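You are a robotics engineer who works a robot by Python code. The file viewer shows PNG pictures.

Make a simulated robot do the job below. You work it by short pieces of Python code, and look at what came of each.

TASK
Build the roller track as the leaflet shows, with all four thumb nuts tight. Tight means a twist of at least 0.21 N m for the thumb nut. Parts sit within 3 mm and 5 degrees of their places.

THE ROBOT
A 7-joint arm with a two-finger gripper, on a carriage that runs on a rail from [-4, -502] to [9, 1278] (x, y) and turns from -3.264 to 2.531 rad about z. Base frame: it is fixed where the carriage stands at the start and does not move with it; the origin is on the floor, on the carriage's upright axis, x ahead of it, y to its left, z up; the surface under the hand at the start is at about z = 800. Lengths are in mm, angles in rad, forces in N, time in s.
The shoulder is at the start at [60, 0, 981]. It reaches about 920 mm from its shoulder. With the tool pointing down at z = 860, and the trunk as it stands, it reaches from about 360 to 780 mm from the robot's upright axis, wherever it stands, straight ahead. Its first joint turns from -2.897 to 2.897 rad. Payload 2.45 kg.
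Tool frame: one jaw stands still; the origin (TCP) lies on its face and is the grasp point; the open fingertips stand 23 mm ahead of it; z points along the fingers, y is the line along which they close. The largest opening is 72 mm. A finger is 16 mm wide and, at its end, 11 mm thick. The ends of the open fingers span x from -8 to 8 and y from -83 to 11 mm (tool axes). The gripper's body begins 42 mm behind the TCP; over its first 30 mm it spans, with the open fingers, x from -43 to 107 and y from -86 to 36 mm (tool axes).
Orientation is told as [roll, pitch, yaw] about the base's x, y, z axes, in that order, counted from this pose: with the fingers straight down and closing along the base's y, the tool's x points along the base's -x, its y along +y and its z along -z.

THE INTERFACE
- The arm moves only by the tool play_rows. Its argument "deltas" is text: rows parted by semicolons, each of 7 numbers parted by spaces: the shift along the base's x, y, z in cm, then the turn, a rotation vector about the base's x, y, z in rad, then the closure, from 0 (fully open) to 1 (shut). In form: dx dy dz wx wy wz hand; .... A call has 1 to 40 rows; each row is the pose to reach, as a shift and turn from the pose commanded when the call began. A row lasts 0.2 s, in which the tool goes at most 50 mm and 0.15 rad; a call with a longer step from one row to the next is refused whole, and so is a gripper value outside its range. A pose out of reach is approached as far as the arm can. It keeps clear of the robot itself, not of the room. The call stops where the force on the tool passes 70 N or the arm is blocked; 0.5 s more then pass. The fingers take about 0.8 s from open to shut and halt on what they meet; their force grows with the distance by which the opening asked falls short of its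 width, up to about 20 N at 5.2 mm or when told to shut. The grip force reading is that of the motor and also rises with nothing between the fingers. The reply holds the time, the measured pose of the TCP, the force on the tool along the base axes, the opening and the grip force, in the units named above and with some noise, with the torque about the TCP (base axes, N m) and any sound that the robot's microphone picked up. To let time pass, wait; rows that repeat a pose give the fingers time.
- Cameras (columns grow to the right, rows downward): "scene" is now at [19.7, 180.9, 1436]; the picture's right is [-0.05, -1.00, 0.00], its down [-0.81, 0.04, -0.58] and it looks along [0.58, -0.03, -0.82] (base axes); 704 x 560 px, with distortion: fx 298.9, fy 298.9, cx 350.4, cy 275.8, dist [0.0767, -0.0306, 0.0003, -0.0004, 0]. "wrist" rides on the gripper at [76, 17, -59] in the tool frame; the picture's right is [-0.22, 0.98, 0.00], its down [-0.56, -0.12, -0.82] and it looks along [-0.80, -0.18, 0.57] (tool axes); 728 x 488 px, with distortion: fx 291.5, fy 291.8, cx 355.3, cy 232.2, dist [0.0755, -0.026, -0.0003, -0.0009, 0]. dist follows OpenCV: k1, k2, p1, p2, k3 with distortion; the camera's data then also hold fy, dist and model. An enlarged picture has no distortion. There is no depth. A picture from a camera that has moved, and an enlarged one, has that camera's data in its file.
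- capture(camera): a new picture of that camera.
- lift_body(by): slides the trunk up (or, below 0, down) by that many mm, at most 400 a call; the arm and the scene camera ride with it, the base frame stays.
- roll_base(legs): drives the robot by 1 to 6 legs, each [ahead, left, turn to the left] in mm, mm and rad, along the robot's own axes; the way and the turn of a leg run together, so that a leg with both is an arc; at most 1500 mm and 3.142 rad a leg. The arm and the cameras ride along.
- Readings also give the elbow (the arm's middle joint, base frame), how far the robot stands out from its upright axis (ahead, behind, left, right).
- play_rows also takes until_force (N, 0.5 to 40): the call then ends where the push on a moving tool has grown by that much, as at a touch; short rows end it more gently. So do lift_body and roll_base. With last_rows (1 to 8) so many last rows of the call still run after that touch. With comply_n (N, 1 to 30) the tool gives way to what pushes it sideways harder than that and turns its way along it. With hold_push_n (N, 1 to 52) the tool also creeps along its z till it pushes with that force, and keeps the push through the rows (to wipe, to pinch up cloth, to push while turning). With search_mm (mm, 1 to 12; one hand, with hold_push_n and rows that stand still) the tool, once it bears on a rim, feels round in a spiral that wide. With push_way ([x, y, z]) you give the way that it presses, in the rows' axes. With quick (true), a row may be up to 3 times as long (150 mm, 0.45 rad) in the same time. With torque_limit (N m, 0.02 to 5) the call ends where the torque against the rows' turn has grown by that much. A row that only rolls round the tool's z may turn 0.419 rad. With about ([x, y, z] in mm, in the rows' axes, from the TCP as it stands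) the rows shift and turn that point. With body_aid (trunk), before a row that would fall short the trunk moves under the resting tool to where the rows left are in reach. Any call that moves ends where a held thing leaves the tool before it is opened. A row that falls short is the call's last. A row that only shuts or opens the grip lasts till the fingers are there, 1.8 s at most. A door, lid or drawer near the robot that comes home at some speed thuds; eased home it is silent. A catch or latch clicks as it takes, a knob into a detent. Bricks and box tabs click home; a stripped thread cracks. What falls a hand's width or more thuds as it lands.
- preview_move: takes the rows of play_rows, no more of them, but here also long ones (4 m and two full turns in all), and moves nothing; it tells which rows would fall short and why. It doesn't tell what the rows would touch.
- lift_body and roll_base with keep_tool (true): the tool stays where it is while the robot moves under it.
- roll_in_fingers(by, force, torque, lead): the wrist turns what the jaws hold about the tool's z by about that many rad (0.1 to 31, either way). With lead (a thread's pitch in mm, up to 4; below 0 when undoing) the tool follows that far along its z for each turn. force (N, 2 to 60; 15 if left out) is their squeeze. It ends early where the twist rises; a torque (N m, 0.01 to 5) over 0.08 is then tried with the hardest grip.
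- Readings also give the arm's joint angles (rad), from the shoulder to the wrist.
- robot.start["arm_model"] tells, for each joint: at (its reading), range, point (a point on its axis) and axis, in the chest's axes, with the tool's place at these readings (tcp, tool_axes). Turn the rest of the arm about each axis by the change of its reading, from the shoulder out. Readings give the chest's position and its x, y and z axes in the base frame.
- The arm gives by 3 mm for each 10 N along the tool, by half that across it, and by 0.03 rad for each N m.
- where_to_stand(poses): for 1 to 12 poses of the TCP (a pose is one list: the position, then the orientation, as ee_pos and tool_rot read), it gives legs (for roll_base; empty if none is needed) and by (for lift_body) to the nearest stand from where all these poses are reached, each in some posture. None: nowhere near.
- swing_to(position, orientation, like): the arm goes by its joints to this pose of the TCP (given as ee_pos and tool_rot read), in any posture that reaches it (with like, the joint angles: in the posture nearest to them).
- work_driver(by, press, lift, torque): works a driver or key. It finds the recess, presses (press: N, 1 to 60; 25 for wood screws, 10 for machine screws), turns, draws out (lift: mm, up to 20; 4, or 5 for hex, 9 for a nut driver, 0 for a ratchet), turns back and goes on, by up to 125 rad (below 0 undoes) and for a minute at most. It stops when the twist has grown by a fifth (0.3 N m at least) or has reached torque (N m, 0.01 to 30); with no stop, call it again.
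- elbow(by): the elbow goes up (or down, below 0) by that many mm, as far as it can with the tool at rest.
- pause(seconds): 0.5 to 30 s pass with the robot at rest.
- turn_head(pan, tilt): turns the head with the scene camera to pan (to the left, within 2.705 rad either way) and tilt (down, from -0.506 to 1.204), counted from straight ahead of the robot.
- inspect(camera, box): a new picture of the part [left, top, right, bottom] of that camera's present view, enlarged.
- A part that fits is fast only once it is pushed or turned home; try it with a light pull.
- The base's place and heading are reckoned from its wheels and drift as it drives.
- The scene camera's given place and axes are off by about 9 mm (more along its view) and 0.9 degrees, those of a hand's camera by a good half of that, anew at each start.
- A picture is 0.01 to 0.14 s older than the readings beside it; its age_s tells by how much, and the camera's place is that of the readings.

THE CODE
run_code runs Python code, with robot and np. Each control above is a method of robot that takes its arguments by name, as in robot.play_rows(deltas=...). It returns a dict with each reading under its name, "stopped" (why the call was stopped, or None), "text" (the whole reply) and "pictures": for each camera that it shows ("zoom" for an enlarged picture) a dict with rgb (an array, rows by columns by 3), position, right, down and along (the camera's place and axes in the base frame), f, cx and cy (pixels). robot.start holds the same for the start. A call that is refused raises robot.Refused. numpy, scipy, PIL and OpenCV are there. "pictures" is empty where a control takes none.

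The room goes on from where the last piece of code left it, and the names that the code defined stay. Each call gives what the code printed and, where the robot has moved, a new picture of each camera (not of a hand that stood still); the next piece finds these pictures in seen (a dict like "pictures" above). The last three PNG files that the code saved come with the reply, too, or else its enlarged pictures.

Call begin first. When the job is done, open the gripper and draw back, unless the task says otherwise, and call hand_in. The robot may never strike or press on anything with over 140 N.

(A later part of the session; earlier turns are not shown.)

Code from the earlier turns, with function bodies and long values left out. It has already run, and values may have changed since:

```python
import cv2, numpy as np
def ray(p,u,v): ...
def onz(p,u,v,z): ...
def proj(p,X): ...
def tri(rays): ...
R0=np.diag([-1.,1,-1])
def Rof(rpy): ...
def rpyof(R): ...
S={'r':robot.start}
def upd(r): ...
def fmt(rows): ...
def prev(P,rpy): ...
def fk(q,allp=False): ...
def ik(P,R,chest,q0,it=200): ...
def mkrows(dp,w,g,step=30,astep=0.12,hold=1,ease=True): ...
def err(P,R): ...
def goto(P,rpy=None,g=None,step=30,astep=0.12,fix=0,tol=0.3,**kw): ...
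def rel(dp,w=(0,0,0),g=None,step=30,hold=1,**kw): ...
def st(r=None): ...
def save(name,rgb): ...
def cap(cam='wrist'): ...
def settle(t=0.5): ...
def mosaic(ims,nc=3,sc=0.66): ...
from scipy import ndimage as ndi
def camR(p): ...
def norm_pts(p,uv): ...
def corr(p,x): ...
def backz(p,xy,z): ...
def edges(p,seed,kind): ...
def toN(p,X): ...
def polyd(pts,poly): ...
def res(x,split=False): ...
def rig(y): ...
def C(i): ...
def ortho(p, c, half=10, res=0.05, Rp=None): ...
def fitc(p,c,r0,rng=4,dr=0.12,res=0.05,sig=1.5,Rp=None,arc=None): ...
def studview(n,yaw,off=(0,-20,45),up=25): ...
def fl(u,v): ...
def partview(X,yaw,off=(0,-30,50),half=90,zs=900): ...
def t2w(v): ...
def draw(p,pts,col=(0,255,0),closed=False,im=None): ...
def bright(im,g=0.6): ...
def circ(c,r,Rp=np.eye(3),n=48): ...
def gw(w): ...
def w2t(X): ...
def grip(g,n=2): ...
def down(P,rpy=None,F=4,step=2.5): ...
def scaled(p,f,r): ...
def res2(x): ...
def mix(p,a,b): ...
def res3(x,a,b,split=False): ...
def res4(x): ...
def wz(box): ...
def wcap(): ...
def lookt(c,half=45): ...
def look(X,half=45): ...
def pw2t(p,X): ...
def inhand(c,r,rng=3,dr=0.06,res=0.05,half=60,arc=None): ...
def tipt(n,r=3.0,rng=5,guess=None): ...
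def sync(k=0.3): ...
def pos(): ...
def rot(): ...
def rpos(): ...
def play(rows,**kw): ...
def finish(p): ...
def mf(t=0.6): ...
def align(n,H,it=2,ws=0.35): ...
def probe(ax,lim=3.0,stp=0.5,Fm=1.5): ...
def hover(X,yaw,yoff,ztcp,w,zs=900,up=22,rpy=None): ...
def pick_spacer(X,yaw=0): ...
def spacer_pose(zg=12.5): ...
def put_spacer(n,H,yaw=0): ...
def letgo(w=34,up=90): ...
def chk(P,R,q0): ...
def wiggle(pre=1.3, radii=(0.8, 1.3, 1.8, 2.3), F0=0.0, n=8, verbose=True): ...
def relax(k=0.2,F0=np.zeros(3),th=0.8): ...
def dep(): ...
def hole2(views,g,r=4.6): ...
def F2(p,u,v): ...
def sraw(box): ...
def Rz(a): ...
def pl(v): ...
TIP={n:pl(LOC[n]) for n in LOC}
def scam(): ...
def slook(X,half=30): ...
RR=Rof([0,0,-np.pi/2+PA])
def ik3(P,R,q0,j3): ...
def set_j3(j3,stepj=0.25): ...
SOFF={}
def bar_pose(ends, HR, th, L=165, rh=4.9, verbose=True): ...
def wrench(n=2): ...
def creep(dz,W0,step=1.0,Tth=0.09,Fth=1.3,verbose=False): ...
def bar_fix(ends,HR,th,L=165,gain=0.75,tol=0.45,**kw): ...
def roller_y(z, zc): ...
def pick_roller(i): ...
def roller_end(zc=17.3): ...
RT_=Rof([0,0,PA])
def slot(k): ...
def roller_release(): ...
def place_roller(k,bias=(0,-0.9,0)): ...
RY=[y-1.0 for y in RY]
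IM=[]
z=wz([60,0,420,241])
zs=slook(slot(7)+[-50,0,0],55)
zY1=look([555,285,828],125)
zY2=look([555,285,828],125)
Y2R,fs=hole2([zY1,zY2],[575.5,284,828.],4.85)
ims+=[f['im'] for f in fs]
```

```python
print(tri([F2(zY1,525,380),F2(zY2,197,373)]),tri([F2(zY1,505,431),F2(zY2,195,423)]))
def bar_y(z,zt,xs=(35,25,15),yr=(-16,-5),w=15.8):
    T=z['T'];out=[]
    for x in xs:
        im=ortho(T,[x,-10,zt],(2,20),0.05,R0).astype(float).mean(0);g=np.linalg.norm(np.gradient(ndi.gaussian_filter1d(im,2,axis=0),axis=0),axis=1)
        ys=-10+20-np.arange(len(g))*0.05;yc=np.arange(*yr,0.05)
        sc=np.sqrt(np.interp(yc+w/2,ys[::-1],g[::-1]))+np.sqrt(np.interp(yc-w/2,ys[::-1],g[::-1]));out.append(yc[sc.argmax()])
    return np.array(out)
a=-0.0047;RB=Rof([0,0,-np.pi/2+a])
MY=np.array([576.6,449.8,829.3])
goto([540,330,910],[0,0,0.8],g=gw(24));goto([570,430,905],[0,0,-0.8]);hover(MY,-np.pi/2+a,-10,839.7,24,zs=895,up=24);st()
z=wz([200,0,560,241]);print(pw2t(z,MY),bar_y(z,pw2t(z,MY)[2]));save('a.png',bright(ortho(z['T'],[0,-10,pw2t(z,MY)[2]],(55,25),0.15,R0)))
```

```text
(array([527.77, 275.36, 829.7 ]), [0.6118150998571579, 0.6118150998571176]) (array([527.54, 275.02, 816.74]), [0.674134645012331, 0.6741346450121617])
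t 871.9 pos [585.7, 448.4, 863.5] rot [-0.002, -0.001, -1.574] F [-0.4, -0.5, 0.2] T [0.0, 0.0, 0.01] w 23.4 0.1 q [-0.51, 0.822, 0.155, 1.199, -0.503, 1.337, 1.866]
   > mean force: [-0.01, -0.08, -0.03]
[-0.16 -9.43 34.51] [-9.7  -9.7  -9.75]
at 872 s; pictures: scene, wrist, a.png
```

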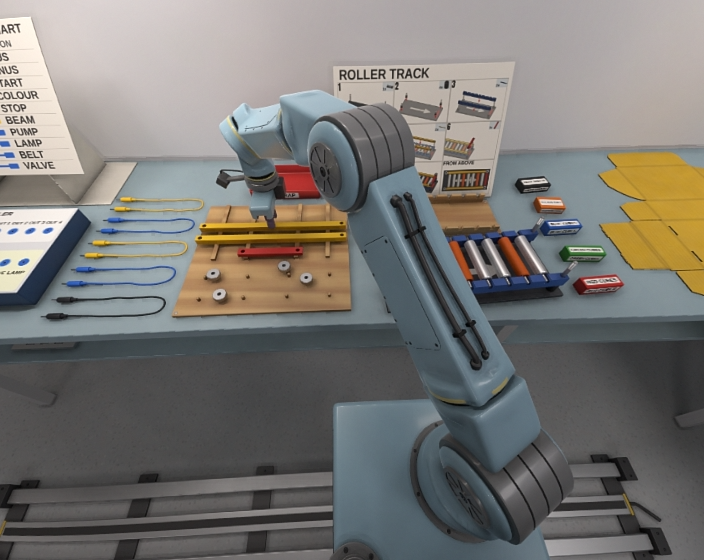

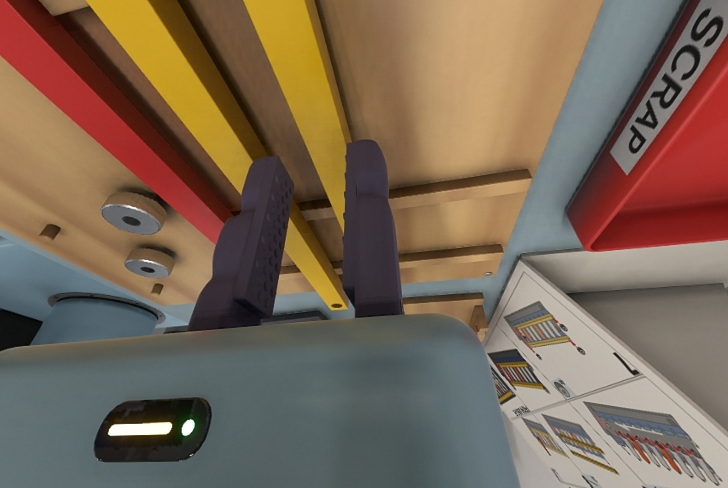

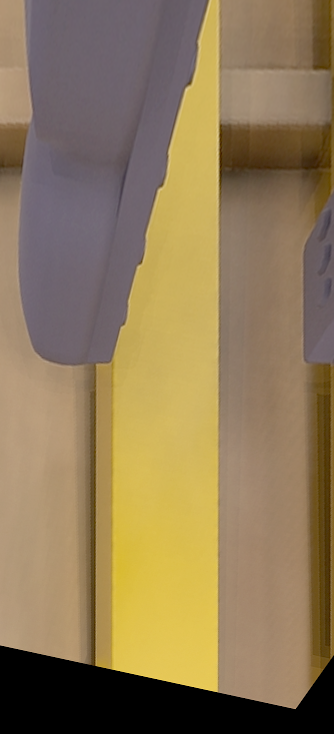

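```python
def pick_bar(ztcp,dy):
    rel(rot()@[0,dy,0],hold=0);r=rel([0,0,ztcp-pos()[2]],step=3,until_force=4);print(mf(),rpos());assert not r['stopped']
    rel(rot()@[0,-1.5,0],hold=0);grip(1.0);print('grip',mf(),S['r']['gripper_width'],rpos())
    rel([0,0,12],step=2);print(wrench(2));rel([-10,0,40],step=8)
pick_bar(839.7,0.3)
HY=np.array([0,-7.9,24.0])
goto([520,400,945],step=15);goto([500,330,950],RR,step=18)
P=pl([62,0,90+10])-RR@HY;goto([P[0],P[1],950],RR,step=20);st()
set_j3(0.6);st()
goto(P,RR,step=6);W0=wrench(5);print(W0)
ends=('FL','FR');eA,eB,x=bar_pose(ends,HY,13)
```

```text
[-0.28 -0.18  0.04] [586.7 449.9 839.6]
grip [-0.44 -0.33  0.41] 15.1 [584.8 450.4 839.3]
(array([-0.14,  0.28, -0.43]), array([0.  , 0.  , 0.01]))
t 890.0 pos [497.4, 24.5, 950.6] rot [0.0, 0.0, -1.505] F [0.4, 0.3, -0.7] T [0.01, 0.0, 0.0] w 15.1 20.2 q [0.211, 0.284, 0.047, 1.874, -0.328, 1.15, 1.035]
   > joints allow a turn about the tool's z of: [2.094, -4.538]
t 892.8 pos [495.8, 23.7, 950.1] rot [0.0, 0.0, -1.505] F [-0.2, -0.6, -0.8] T [-0.01, -0.02, -0.01] w 15.1 19.9 q [0.63, 0.326, 0.574, 1.876, -0.529, 1.169, 1.22]
(array([-0.04,  0.11, -0.64]), array([-0.01, -0.02,  0.02]))
  FL raw offset [ 3.9   1.   33.24]
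  FR raw offset [ 2.44  0.39 23.34]
  FL [ 2.15  1.34 21.86] FR [ 1.43  1.29 11.21] cost 6.3 dc [1.9  1.42 1.25] dyaw,dpit mrad [-2.82  2.27]
at 897 s; pictures: scene, wrist, m.png
```

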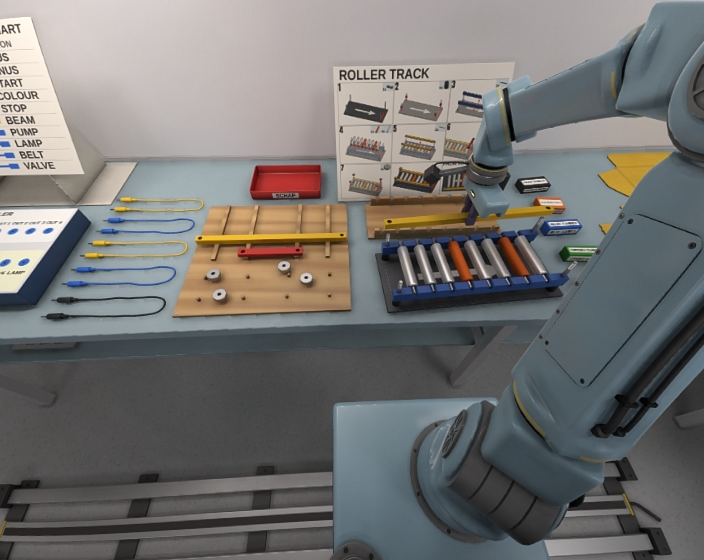

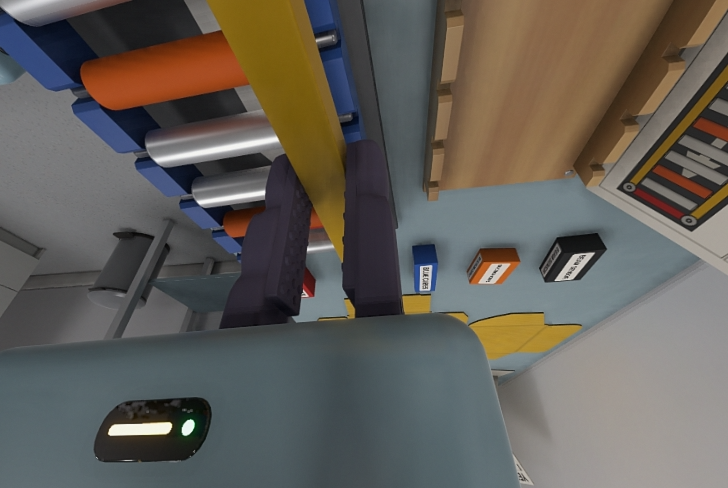

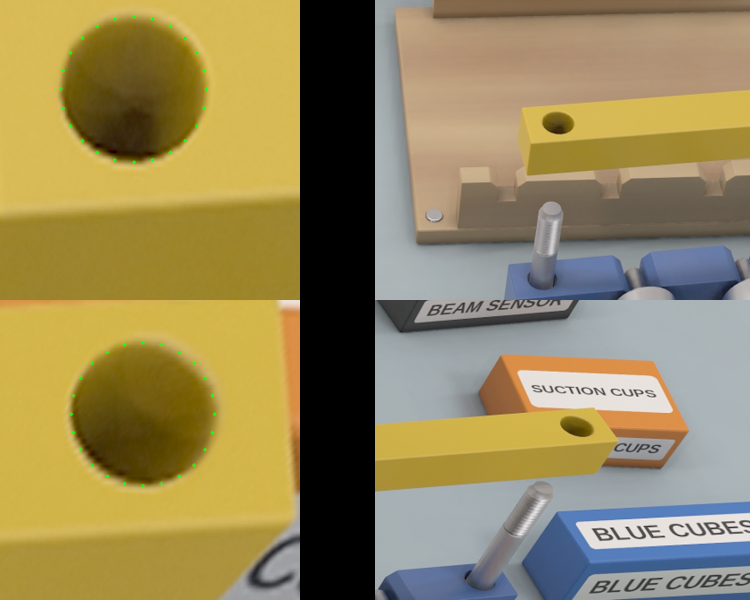

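```python
for n in ('FL','NL','NR','FR'):
    z=slook(TIP[n],25);f=fitc(z,TIP[n],3.0,rng=2,dr=0.08,sig=3);print(n,f['X']-TIP[n]-SOFF[n],round(f['r'],2))
z=wz([200,0,560,241]);print('in hand y',bar_y(z,10.5,yr=(-11,-5)))
HY=np.array([0.4,-7.5,23.5])
bar_fix(ends,HY,13);rel([0,0,-7],step=4);eA,eB=bar_fix(ends,HY,13)
for dz in (9,9,9,10):
    hit,F,T=creep(dz,W0)
    if hit: break
    if dz!=10 and eB[2]>-3: eA,eB=bar_fix(ends,HY,13,tol=0.7)
eA,eB,x=bar_pose(ends,HY,13)
```

```text
FL [-0.15 -0.02  0.  ] 2.96
NL [-0.12 -0.01  0.  ] 2.97
NR [-0.12  0.06  0.  ] 2.97
FR [-0.12  0.04  0.  ] 2.95
in hand y [-7.9  -7.9  -7.95]
  FL [ 1.88  1.39 22.06] FR [ 1.37  1.36 11.3 ]
  FL [ 0.42  0.43 14.88] FR [0.45 0.44 3.62]
 free to z 917.0 F [-0.02 -0.1  -0.1 ] T [ 0.03  0.01 -0.02]
  FL [-0.68 -0.33  5.77] FR [-0.69 -0.32 -5.41]
 free to z 908.2 F [ 0.03  0.17 -0.13] T [ 0.01  0.01 -0.02]
 free to z 898.8 F [0.28 0.22 0.22] T [-0.01 -0.01 -0.02]
 free to z 889.2 F [ 0.09  0.26 -0.07] T [-0.01 -0.   -0.02]
  FL raw offset [  0.34   0.38 -10.07]
  FR raw offset [ -0.76   1.25 -19.8 ]
  FL [ -0.34   0.52 -22.34] FR [ -0.01   0.55 -33.56] cost 0.4 dc [ 0.19  0.62 -0.02] dyaw,dpit mrad [-1.14  4.52]
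at 920 s; pictures: scene, wrist, m.png
```

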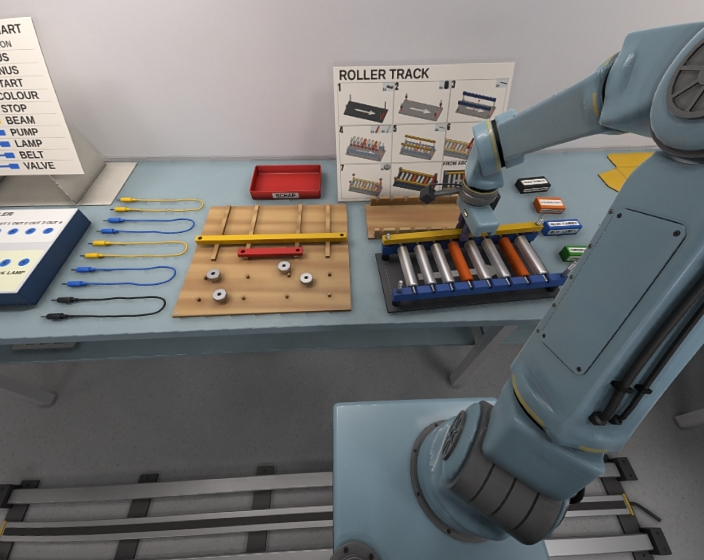

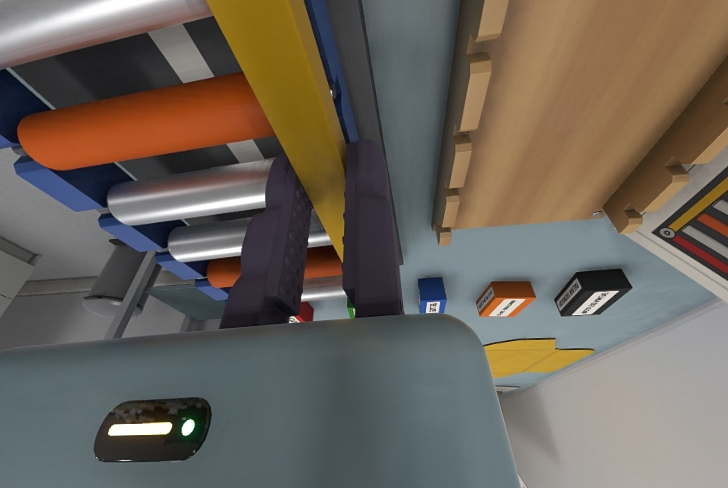

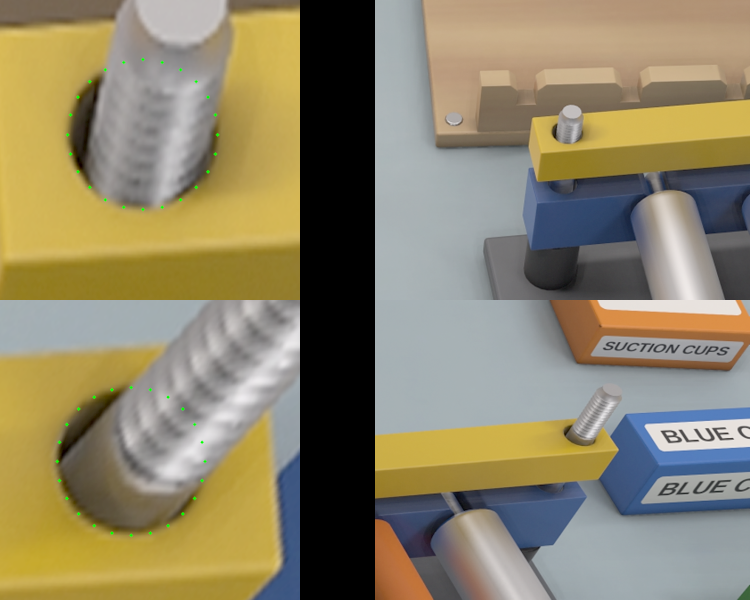

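```python
hit,F,T=creep(15,W0,step=0.8,Tth=0.2,Fth=1.8)
bot=(rpos()+rot()@HY)[2];print('bottom z',bot)
if hit and bot<856.8:
    grip(gw(24));rel(rot()@[0,1.5,0]);rel([0,0,60],step=12);settle();st()
save('a.png',mosaic([bright(slook(TIP[n]-[0,0,35],35)['rgb']) for n in ('FL','FR')],2,0.8))
```

```text
touch at z 879.4 F [ 0.01 -0.21  1.81] T [-0.06  0.03  0.04]
bottom z 856.0920129210708
t 929.2 pos [495.8, 22.5, 941.0] rot [0.001, -0.002, -1.499] F [-0.2, 0.5, -0.7] T [-0.01, 0.0, -0.02] w 24.3 0.1 q [0.648, 0.346, 0.6, 1.892, -0.546, 1.143, 1.243]
   > mean force: [0.04, -0.11, 0.18]
at 929 s; pictures: scene, wrist, a.png
```

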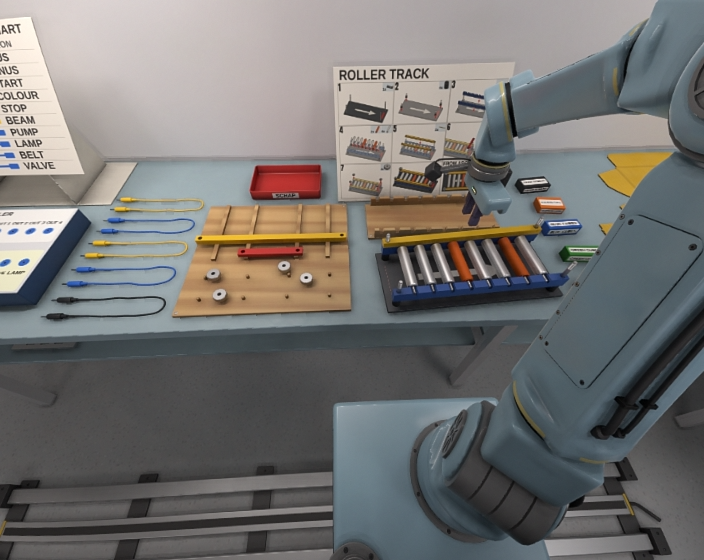

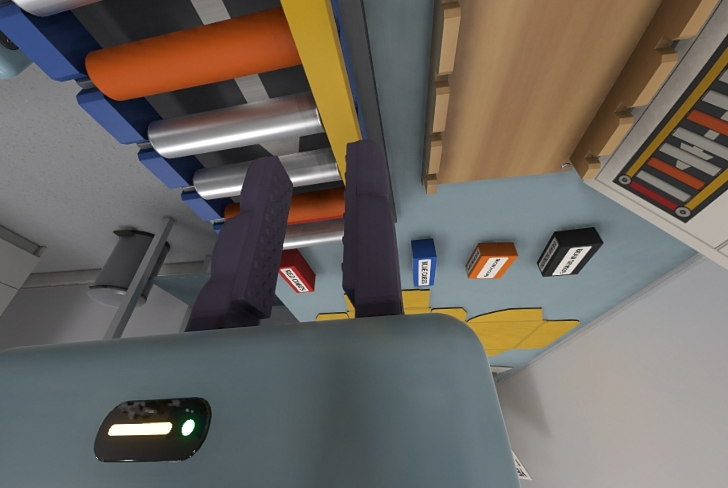

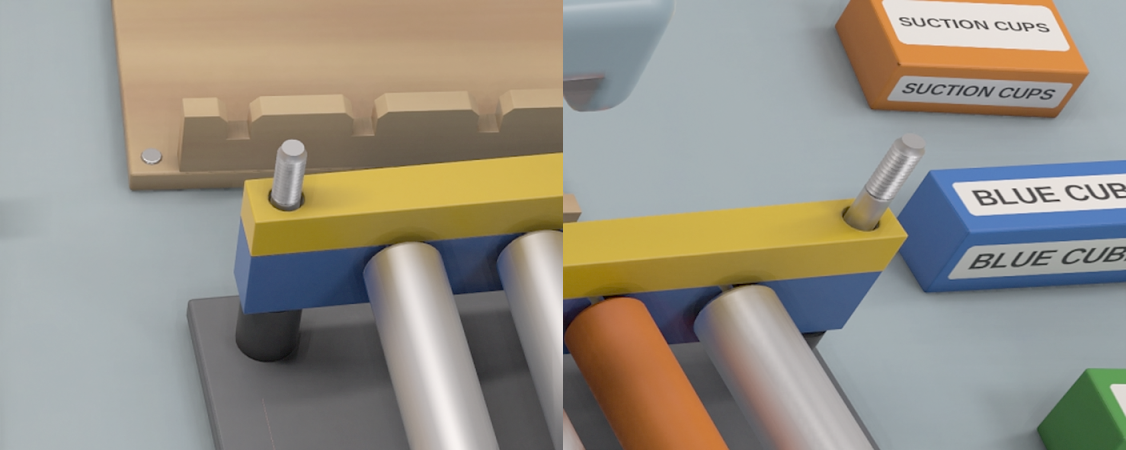

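```python
MY=np.array([536.4,450.0,829.0])
goto([530,380,940],RB);hover(MY,-np.pi/2+a,-10,839.7,23.5,zs=895,up=24);st()
z=wz([200,0,560,241]);ys=bar_y(z,pw2t(z,MY)[2]);print(pw2t(z,MY),ys);save('a.png',bright(ortho(z['T'],[0,-10,pw2t(z,MY)[2]],(55,25),0.15,R0)))
assert np.ptp(ys)<0.5 and abs(ys.mean()+10)<2.5
pick_bar(839.7,ys.mean()+10)
goto([480,400,950],step=15);goto([450,330,955],RR,step=18)
HY=np.array([0.4,-7.7,23.6])
P=pl([-62,0,90+10])-RR@HY;goto([P[0],P[1],955],RR,step=20);st()
goto(P,RR,step=6);W0=wrench(5);print(W0)
ends=('NL','NR');eA,eB,x=bar_pose(ends,HY,13)
```

```text
t 935.1 pos [548.2, 450.2, 863.8] rot [0.002, 0.001, -1.579] F [0.2, -1.1, -0.2] T [-0.02, -0.04, 0.0] w 24.3 0.0 q [-0.319, 0.792, 0.546, 1.368, -0.789, 1.293, 2.143]
   > mean force: [-0.1, -0.2, -0.2]
[ -0.82 -10.56  35.12] [-11.2  -11.2  -11.15]
[-0.03 -0.15 -0.04] [544.8 450.1 840. ]
grip [-0.07 -0.11 -0.15] 15.2 [544.2 450.5 840.5]
(array([ 0.12,  0.04, -0.59]), array([ 0.01, -0.01, -0.01]))
t 953.6 pos [372.3, 13.0, 955.4] rot [-0.002, -0.001, -1.503] F [-0.1, 0.4, -1.7] T [0.01, -0.01, 0.02] w 15.2 19.9 q [0.644, 0.016, 0.377, 2.22, -0.295, 1.065, 0.955]
   > joints allow a turn about the tool's z of: [1.92, -3.84]
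(array([-0.1 ,  0.01, -0.83]), array([-0.01, -0.02,  0.01]))
  NL raw offset [ 0.83 -0.21 32.99]
  NR raw offset [ 0.06 -0.68 23.18]
  NL [ 0.59 -0.13 20.28] NR [-0.31 -0.2  10.64] cost 0.4 dc [ 0.42 -0.08  0.38] dyaw,dpit mrad [-2.19 -0.49]
at 958 s; pictures: scene, wrist, a.png, m.png
```

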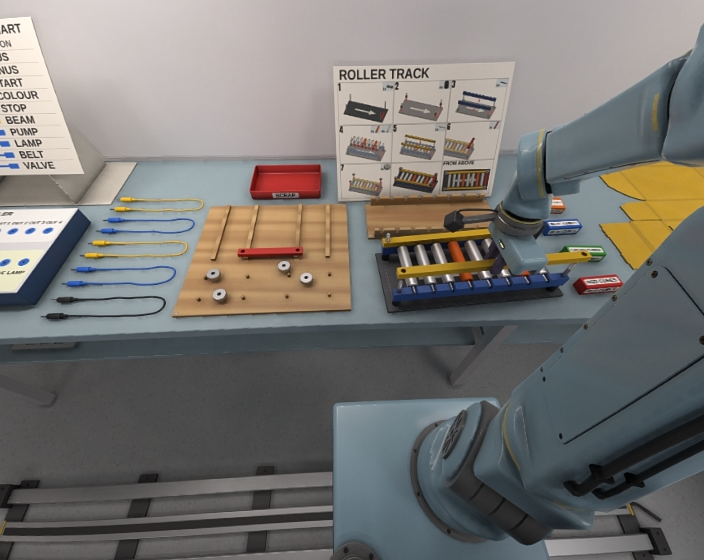

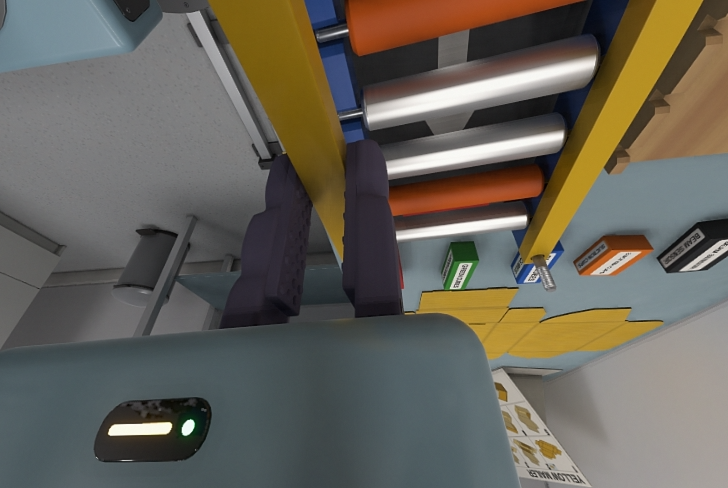

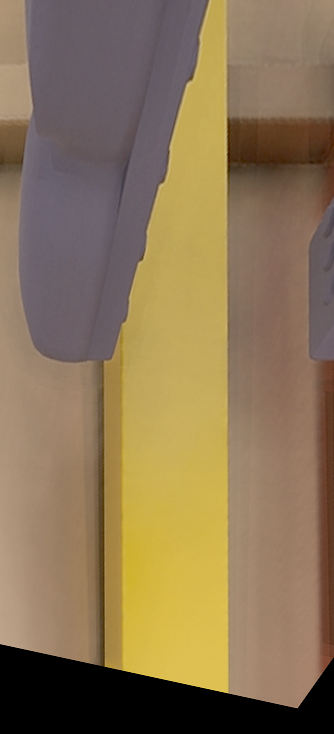

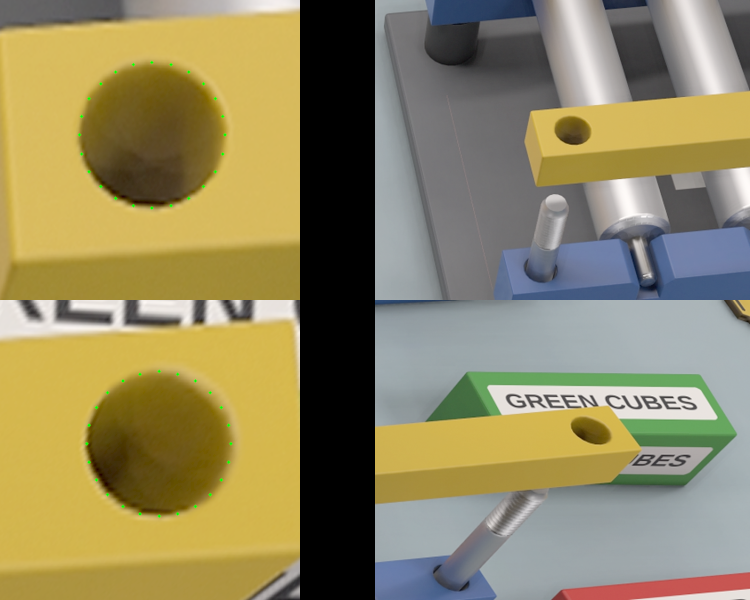

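```python
rel([0,0,-7],step=4);eA,eB=bar_fix(ends,HY,13,tol=0.7)
for i,dz in enumerate((9,9,9,10)):
    hit,F,T=creep(dz,W0)
    if hit: break
    if i==0: eA,eB=bar_fix(ends,HY,13,tol=0.7)
if not hit: hit,F,T=creep(15,W0,step=0.8,Tth=0.2,Fth=1.8)
bot=(rpos()+rot()@HY)[2];print('bottom z',bot)
if hit and bot<857:
    grip(gw(24));rel(rot()@[0,1.5,0]);rel([0,0,70],step=12);settle();st()
save('m.png',mosaic([bright(slook(TIP[n]-[0,0,35],35)['rgb']) for n in ends],2,0.8))
```

```text
NL [ 0.49 -0.18 13.41] NR [-0.36 -0.24  3.83]
 free to z 916.8 F [ 0.11  0.18 -0.09] T [-0.06  0.02  0.01]
  NL [ 0.82 -0.48  4.96] NR [ 0.38 -0.51 -5.32]
 free to z 907.6 F [0.27 0.05 0.24] T [ 0.03 -0.   -0.01]
 touch at z 903.5 F [-0.56  0.38  1.37] T [-0.2   0.   -0.11]
bottom z 880.4097644861753
at 973 s; pictures: scene, wrist, m.png
```

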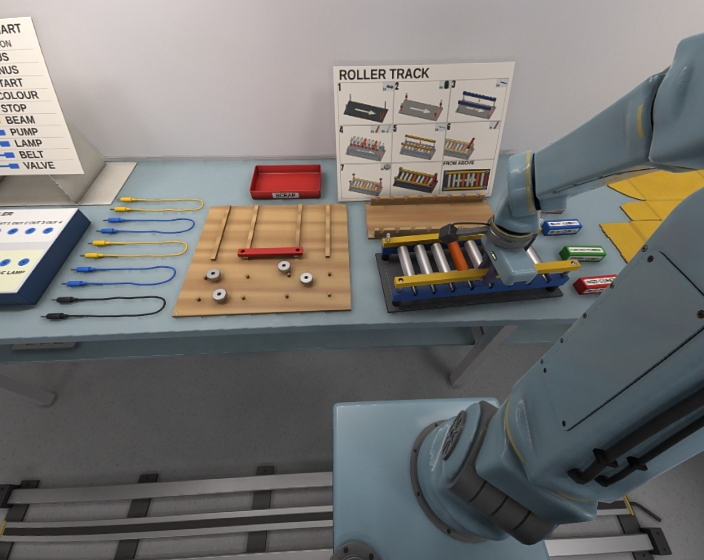

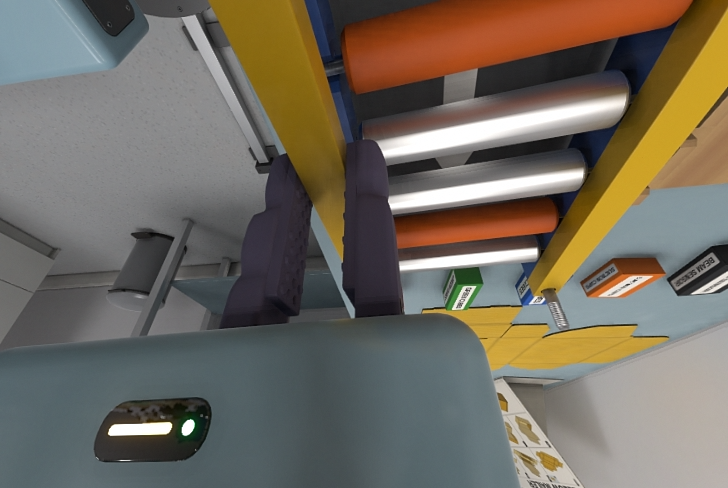

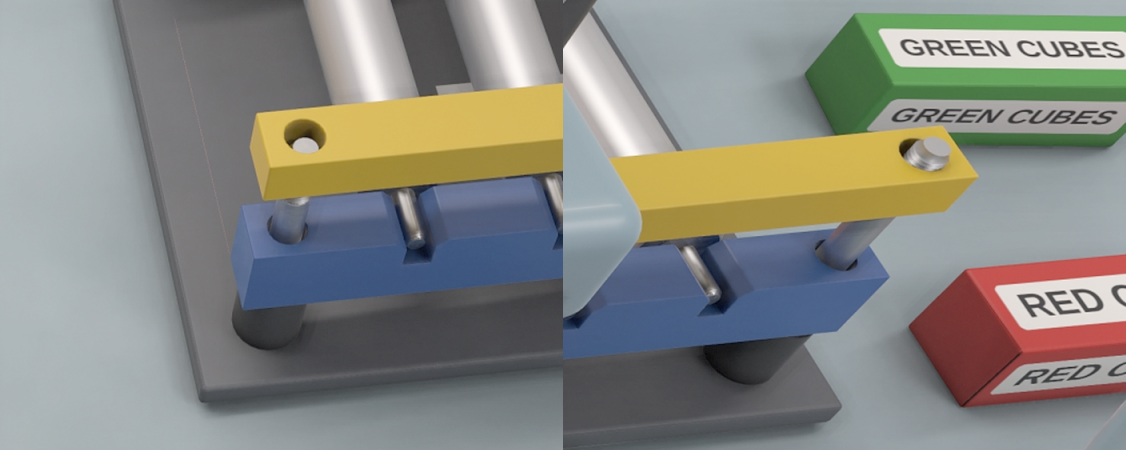

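```python
def unstick(W0,Tth=0.09,radii=(0.9,1.4,1.9)):
    for r_ in radii:
        n=8;rows=[[r_*np.cos(t)/10,r_*np.sin(t)/10,0,0,0,0,S['g']] for t in np.pi+np.arange(n+1)*2*np.pi/n]+[[0,0,0,0,0,0,S['g']]]
        play(rows);F,T=wrench(2);F=F-W0[0];T=T-W0[1];print('  circle',r_,F,T)
        if np.linalg.norm(T[:2])<Tth and F[2]<0.8: return True
    return False
rel([-0.6,0,0],[0,0,-0.003],hold=0);F,T=wrench(2);print(F-W0[0],T-W0[1])
if abs((T-W0[1])[0])>0.08: print(unstick(W0))
hit,F,T=creep(16,W0)
bot=(rpos()+rot()@HY)[2];print('bottom z',bot)
```

```text
[0.09 0.13 0.24] [ 0.01 -0.01 -0.02]
 touch at z 893.9 F [-0.23 -1.06  1.29] T [ 0.25  0.03 -0.01]
bottom z 869.9167582453757
at 980 s; pictures: scene, wrist
```

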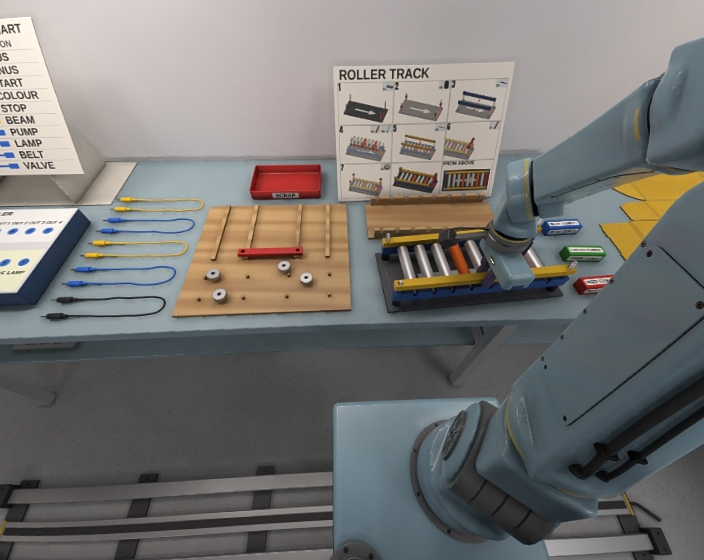

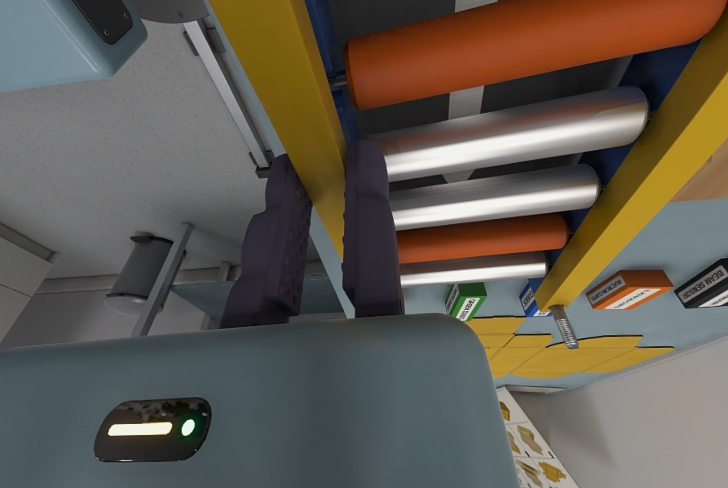

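```python
rel([-0.15,-0.9,0],hold=0);F,T=wrench(2);print(F-W0[0],T-W0[1])
if abs((T-W0[1])[0])>0.08: print(unstick(W0))
hit,F,T=creep(18,W0,step=0.9,Tth=0.15,Fth=1.8)
bot=(rpos()+rot()@HY)[2];print('bottom z',bot)
if hit and bot<857:
    grip(gw(24));rel(rot()@[0,1.5,0]);rel([0,0,70],step=12);settle();st()
save('m.png',mosaic([bright(slook(TIP[n]-[0,0,35],35)['rgb']) for n in ends],2,0.8))
```

```text
[0.04 0.31 1.  ] [0.22 0.03 0.  ]
  circle 0.9 [ 0.76 -0.26  0.38] [ 0.05 -0.03 -0.09]
True
 touch at z 879.9 F [-0.17 -0.01  3.78] T [-0.08  0.02 -0.09]
bottom z 856.9152538451787
t 997.0 pos [371.7, 13.5, 949.1] rot [-0.002, 0.0, -1.494] F [-0.2, 1.0, -0.7] T [0.01, -0.03, 0.01] w 24.4 0.2 q [0.691, 0.024, 0.428, 2.232, -0.291, 1.038, 0.962]
   > mean force: [0.31, -0.02, 0.26]
at 997 s; pictures: scene, wrist, m.png
```

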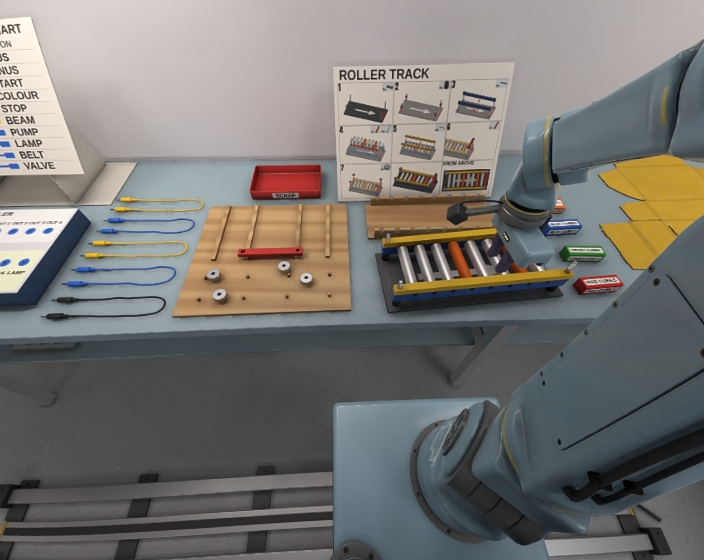

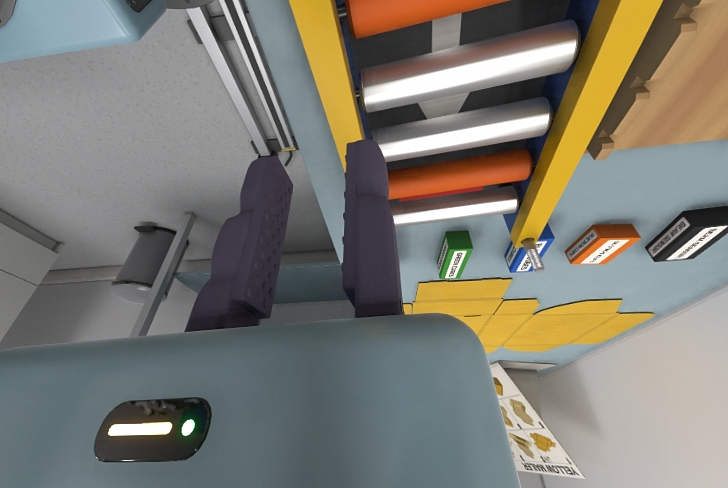

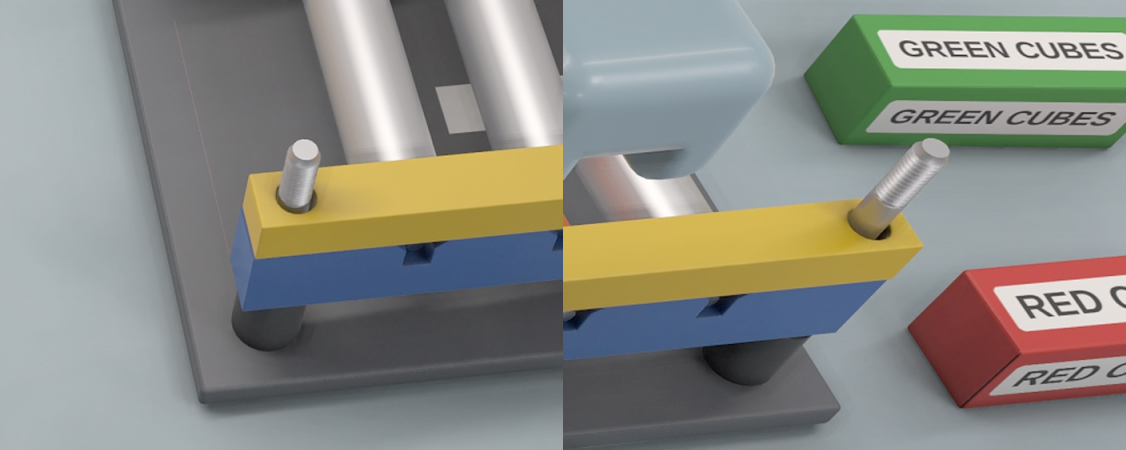

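```python
goto([440,200,950],[0,0,-0.6],g=gw(60));goto([490,420,935],[0,0,0]);goto([495,420,880]);settle();zD1=look([497,395,825],90);WD1=wcap()
goto([495,545,880]);settle();zD3=look([497,512,825],90)
goto([495,500,890],[0,0,-0.8]);goto([525,500,880],[0,0,-1.55]);settle();zD2=look([497,510,825],90);zD4=look([497,390,825],60);st()
ims=[]
DR,fs=hole2([zD1,zD4],[496,388,825.5],4.85);ims+=[f['im'] for f in fs]
DL,fs=hole2([zD3,zD2],[497,512,825.5],4.85);ims+=[f['im'] for f in fs]
print(np.linalg.norm(DL-DR))
save('m.png',mosaic(ims,4,1));save('a.png',bright(zD3['rgb'])[::-1,::-1]);save('b.png',bright(zD2['rgb'])[::-1,::-1])
```

```text
t 1010.6 pos [524.4, 500.6, 881.4] rot [0.0, -0.003, -1.551] F [-0.8, 0.3, 1.0] T [0.02, -0.02, 0.01] w 60.5 0.0 q [-0.49, 0.785, 0.415, 1.276, -0.702, 1.354, 2.096]
   > mean force: [0.04, 0.49, -0.38]
[([495.1, 388.2, 825.5], np.float64(5.03)), ([494.8, 388.6, 825.5], np.float64(4.79))] -> [494.89 388.42 825.57] [0.21 0.21]
[([495.2, 511.6, 825.5], np.float64(4.99)), ([495.4, 512.7, 825.5], np.float64(4.97))] -> [495.2  511.95 825.17] [0.49 0.49]
123.53152117662425
at 1011 s; pictures: scene, wrist, m.png, a.png, b.png
```

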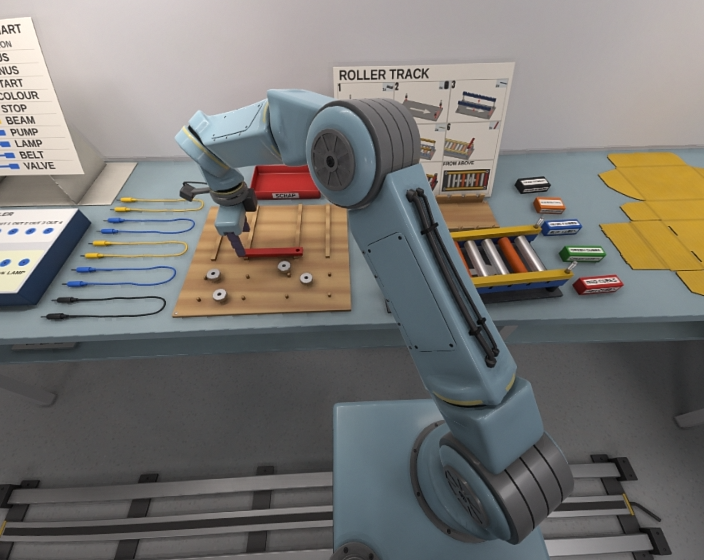

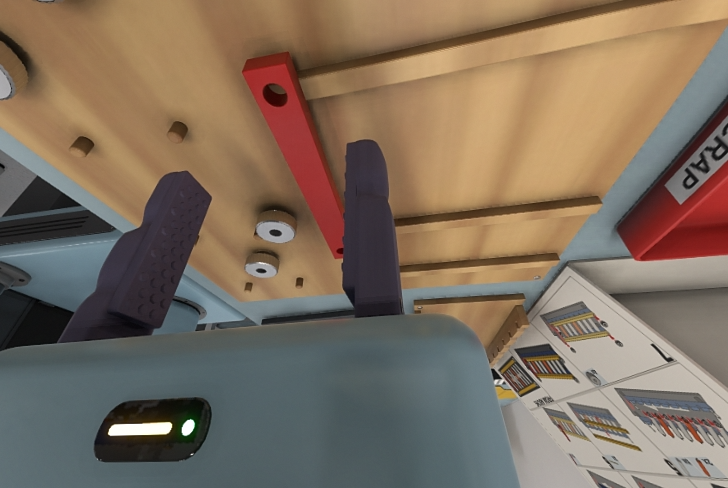

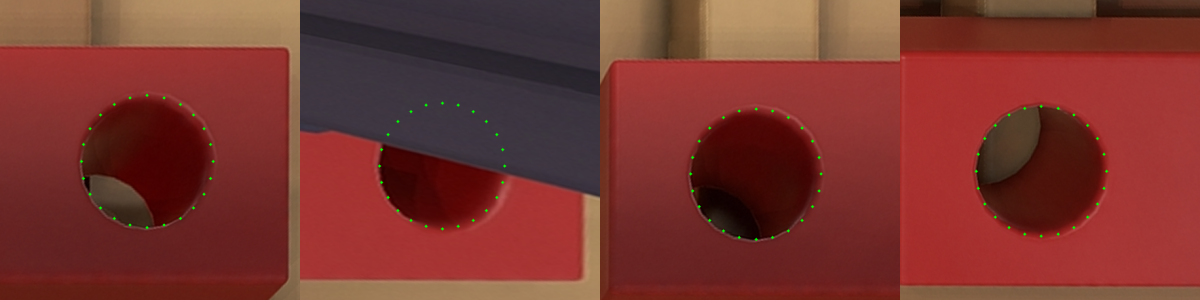

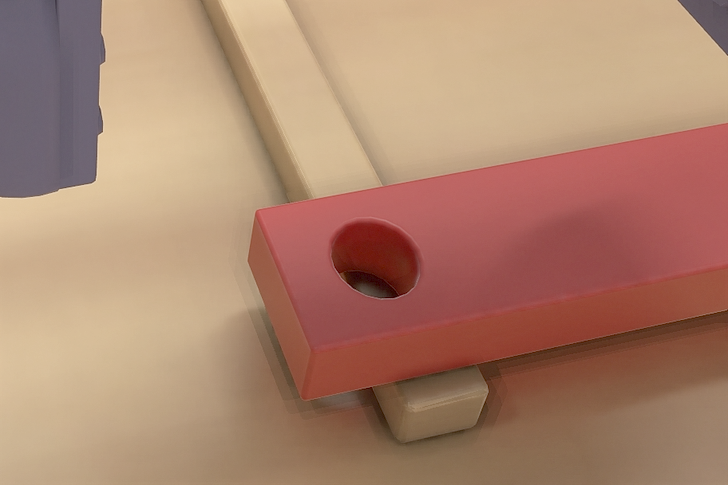

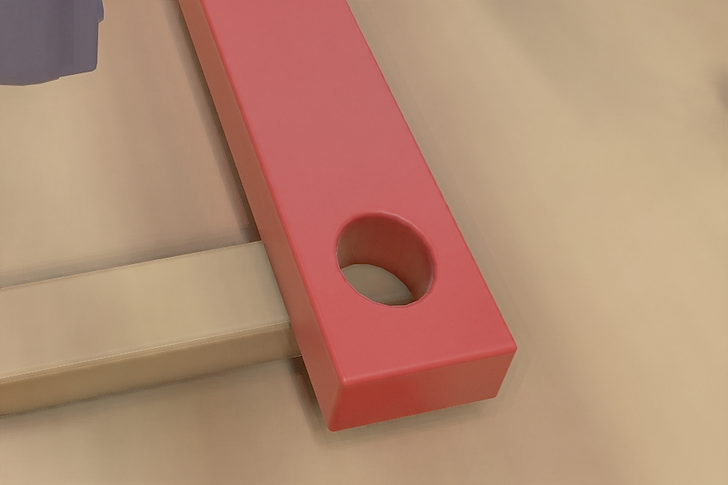

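```python
MD=(DL+DR)/2;MD[2]=825.3
hover(MD,-np.pi/2+a,-11,837.3,26,zs=880,up=24);st()
z=wz([200,0,560,241]);ys=bar_y(z,pw2t(z,MD)[2],w=17.8);print(pw2t(z,MD),ys)
assert np.ptp(ys)<0.5 and abs(ys.mean()+11)<2.5
pick_bar(837.3,ys.mean()+11)
z=wz([170,0,400,154]);print(bar_y(z,12,w=17.8,yr=(-12,-6)));save('a.png',bright(z['rgb']))
HD=np.array([0.,-8.7,22.0])
goto([480,430,950],step=20);goto([450,200,955],RT_,step=25)
P=pl([0,-165,90+10])-RT_@HD;goto([P[0],P[1],955],RT_,step=20);st()
goto(P,RT_,step=6);W0=wrench(5);print(W0)
ends=('NR','FR');eA,eB,x=bar_pose(ends,HD,10,L=62,rh=5.0)
```

```text
t 1012.7 pos [506.2, 450.3, 861.8] rot [0.0, 0.002, -1.571] F [-0.5, -0.2, -0.2] T [-0.02, -0.01, -0.02] w 26.4 0.0 q [-0.408, 0.695, 0.414, 1.525, -0.628, 1.157, 2.164]
   > mean force: [0.34, -0.37, 0.16]
[ -0.7  -11.29  36.4 ] [-11.25 -11.3  -11.4 ]
[-0.09 -0.15 -0.02] [505.1 448.7 837. ]
grip [ 0.07  0.38 -0.54] 16.7 [505.  449.4 836.3]
(array([-0.15, -0.31, -0.33]), array([-0.02,  0.03,  0.01]))
[-9.   -9.   -6.75]
t 1032.7 pos [437.8, -137.5, 956.7] rot [0.001, -0.002, 0.07] F [-0.1, 0.4, 0.0] T [-0.03, 0.01, 0.02] w 16.7 20.2 q [1.03, 0.326, 0.586, 1.857, -0.536, 1.197, -0.757]
   > joints allow a turn about the tool's z of: [4.014, -2.618]
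(array([-0.05, -0.03, -0.34]), array([ 0.  , -0.01, -0.01]))
  NR raw offset [ 0.18  0.34 20.58]
  FR raw offset [ 1.15 -0.3  20.65]
  NR [ 0.2   0.35 10.58] FR [ 0.18  0.54 11.5 ] cost 0.8 dc [0.59 0.22 0.42] dyaw,dpit mrad [ 2.04 -6.84]
at 1037 s; pictures: scene, wrist, a.png, m.png
```

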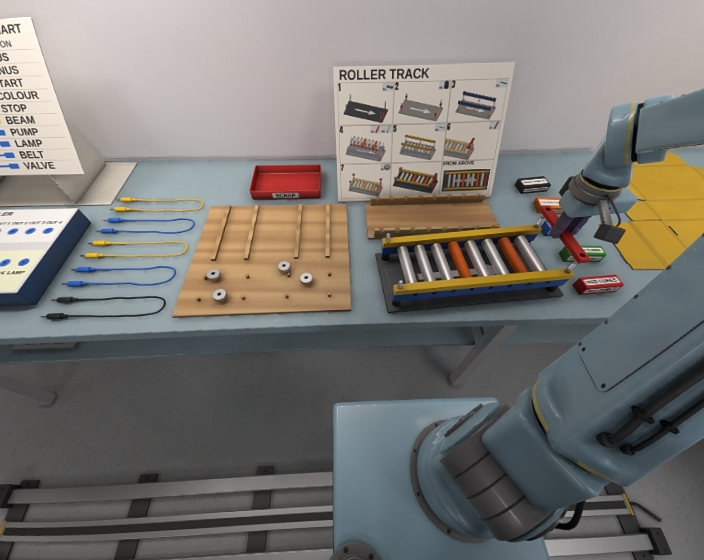

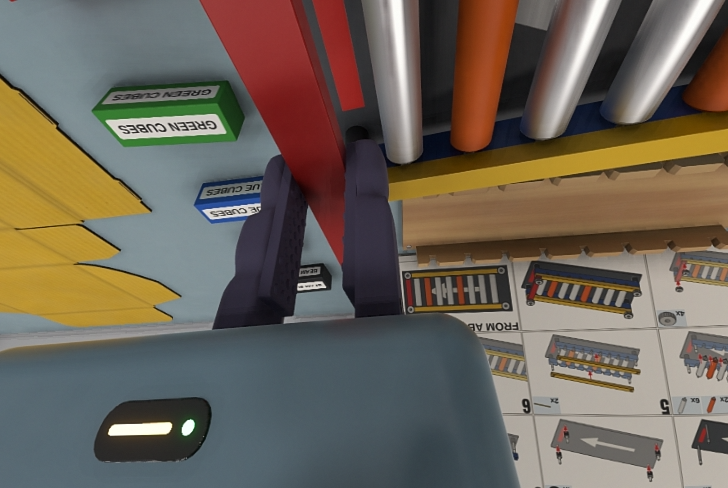

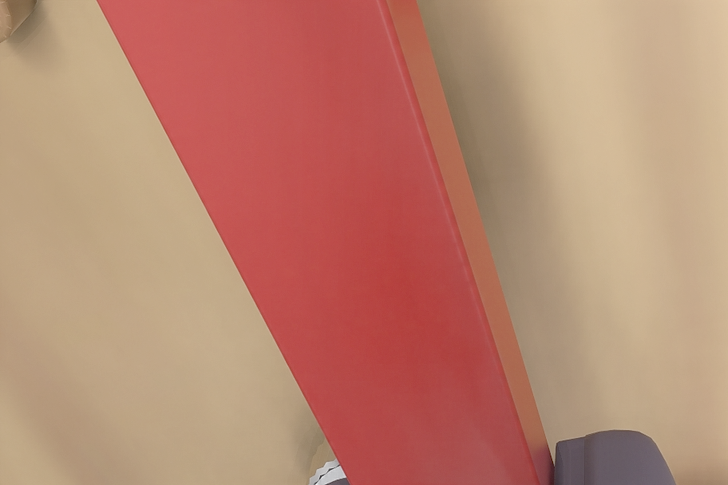

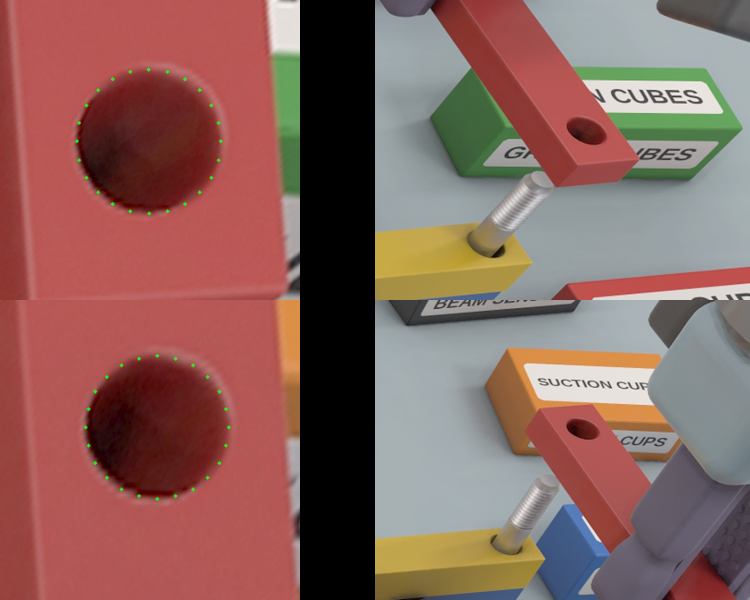

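```python
rel([0,0,-7],step=4);eA,eB=bar_fix(ends,HD,10,L=62,tol=0.6,rh=5.0)
hit,F,T=creep(10,W0,Tth=0.07)
if not hit:
    hit,F,T=creep(28,W0,Tth=0.07)
bot=(rpos()+rot()@HD)[2];print('bottom z',bot)
if hit and bot<871:
    grip(gw(26));rel(rot()@[0,1.5,0]);rel([0,0,70],step=12);settle();st()
save('m.png',mosaic([bright(slook(TIP[n]-[0,0,25],35)['rgb']) for n in ends],2,0.8))
```

```text
NR [0.75 0.8  3.48] FR [0.75 0.79 4.24]
 touch at z 917.9 F [ 0.76 -0.76  2.37] T [-0.05  0.07  0.07]
bottom z 896.3968987902373
at 1043 s; pictures: scene, wrist, m.png
```

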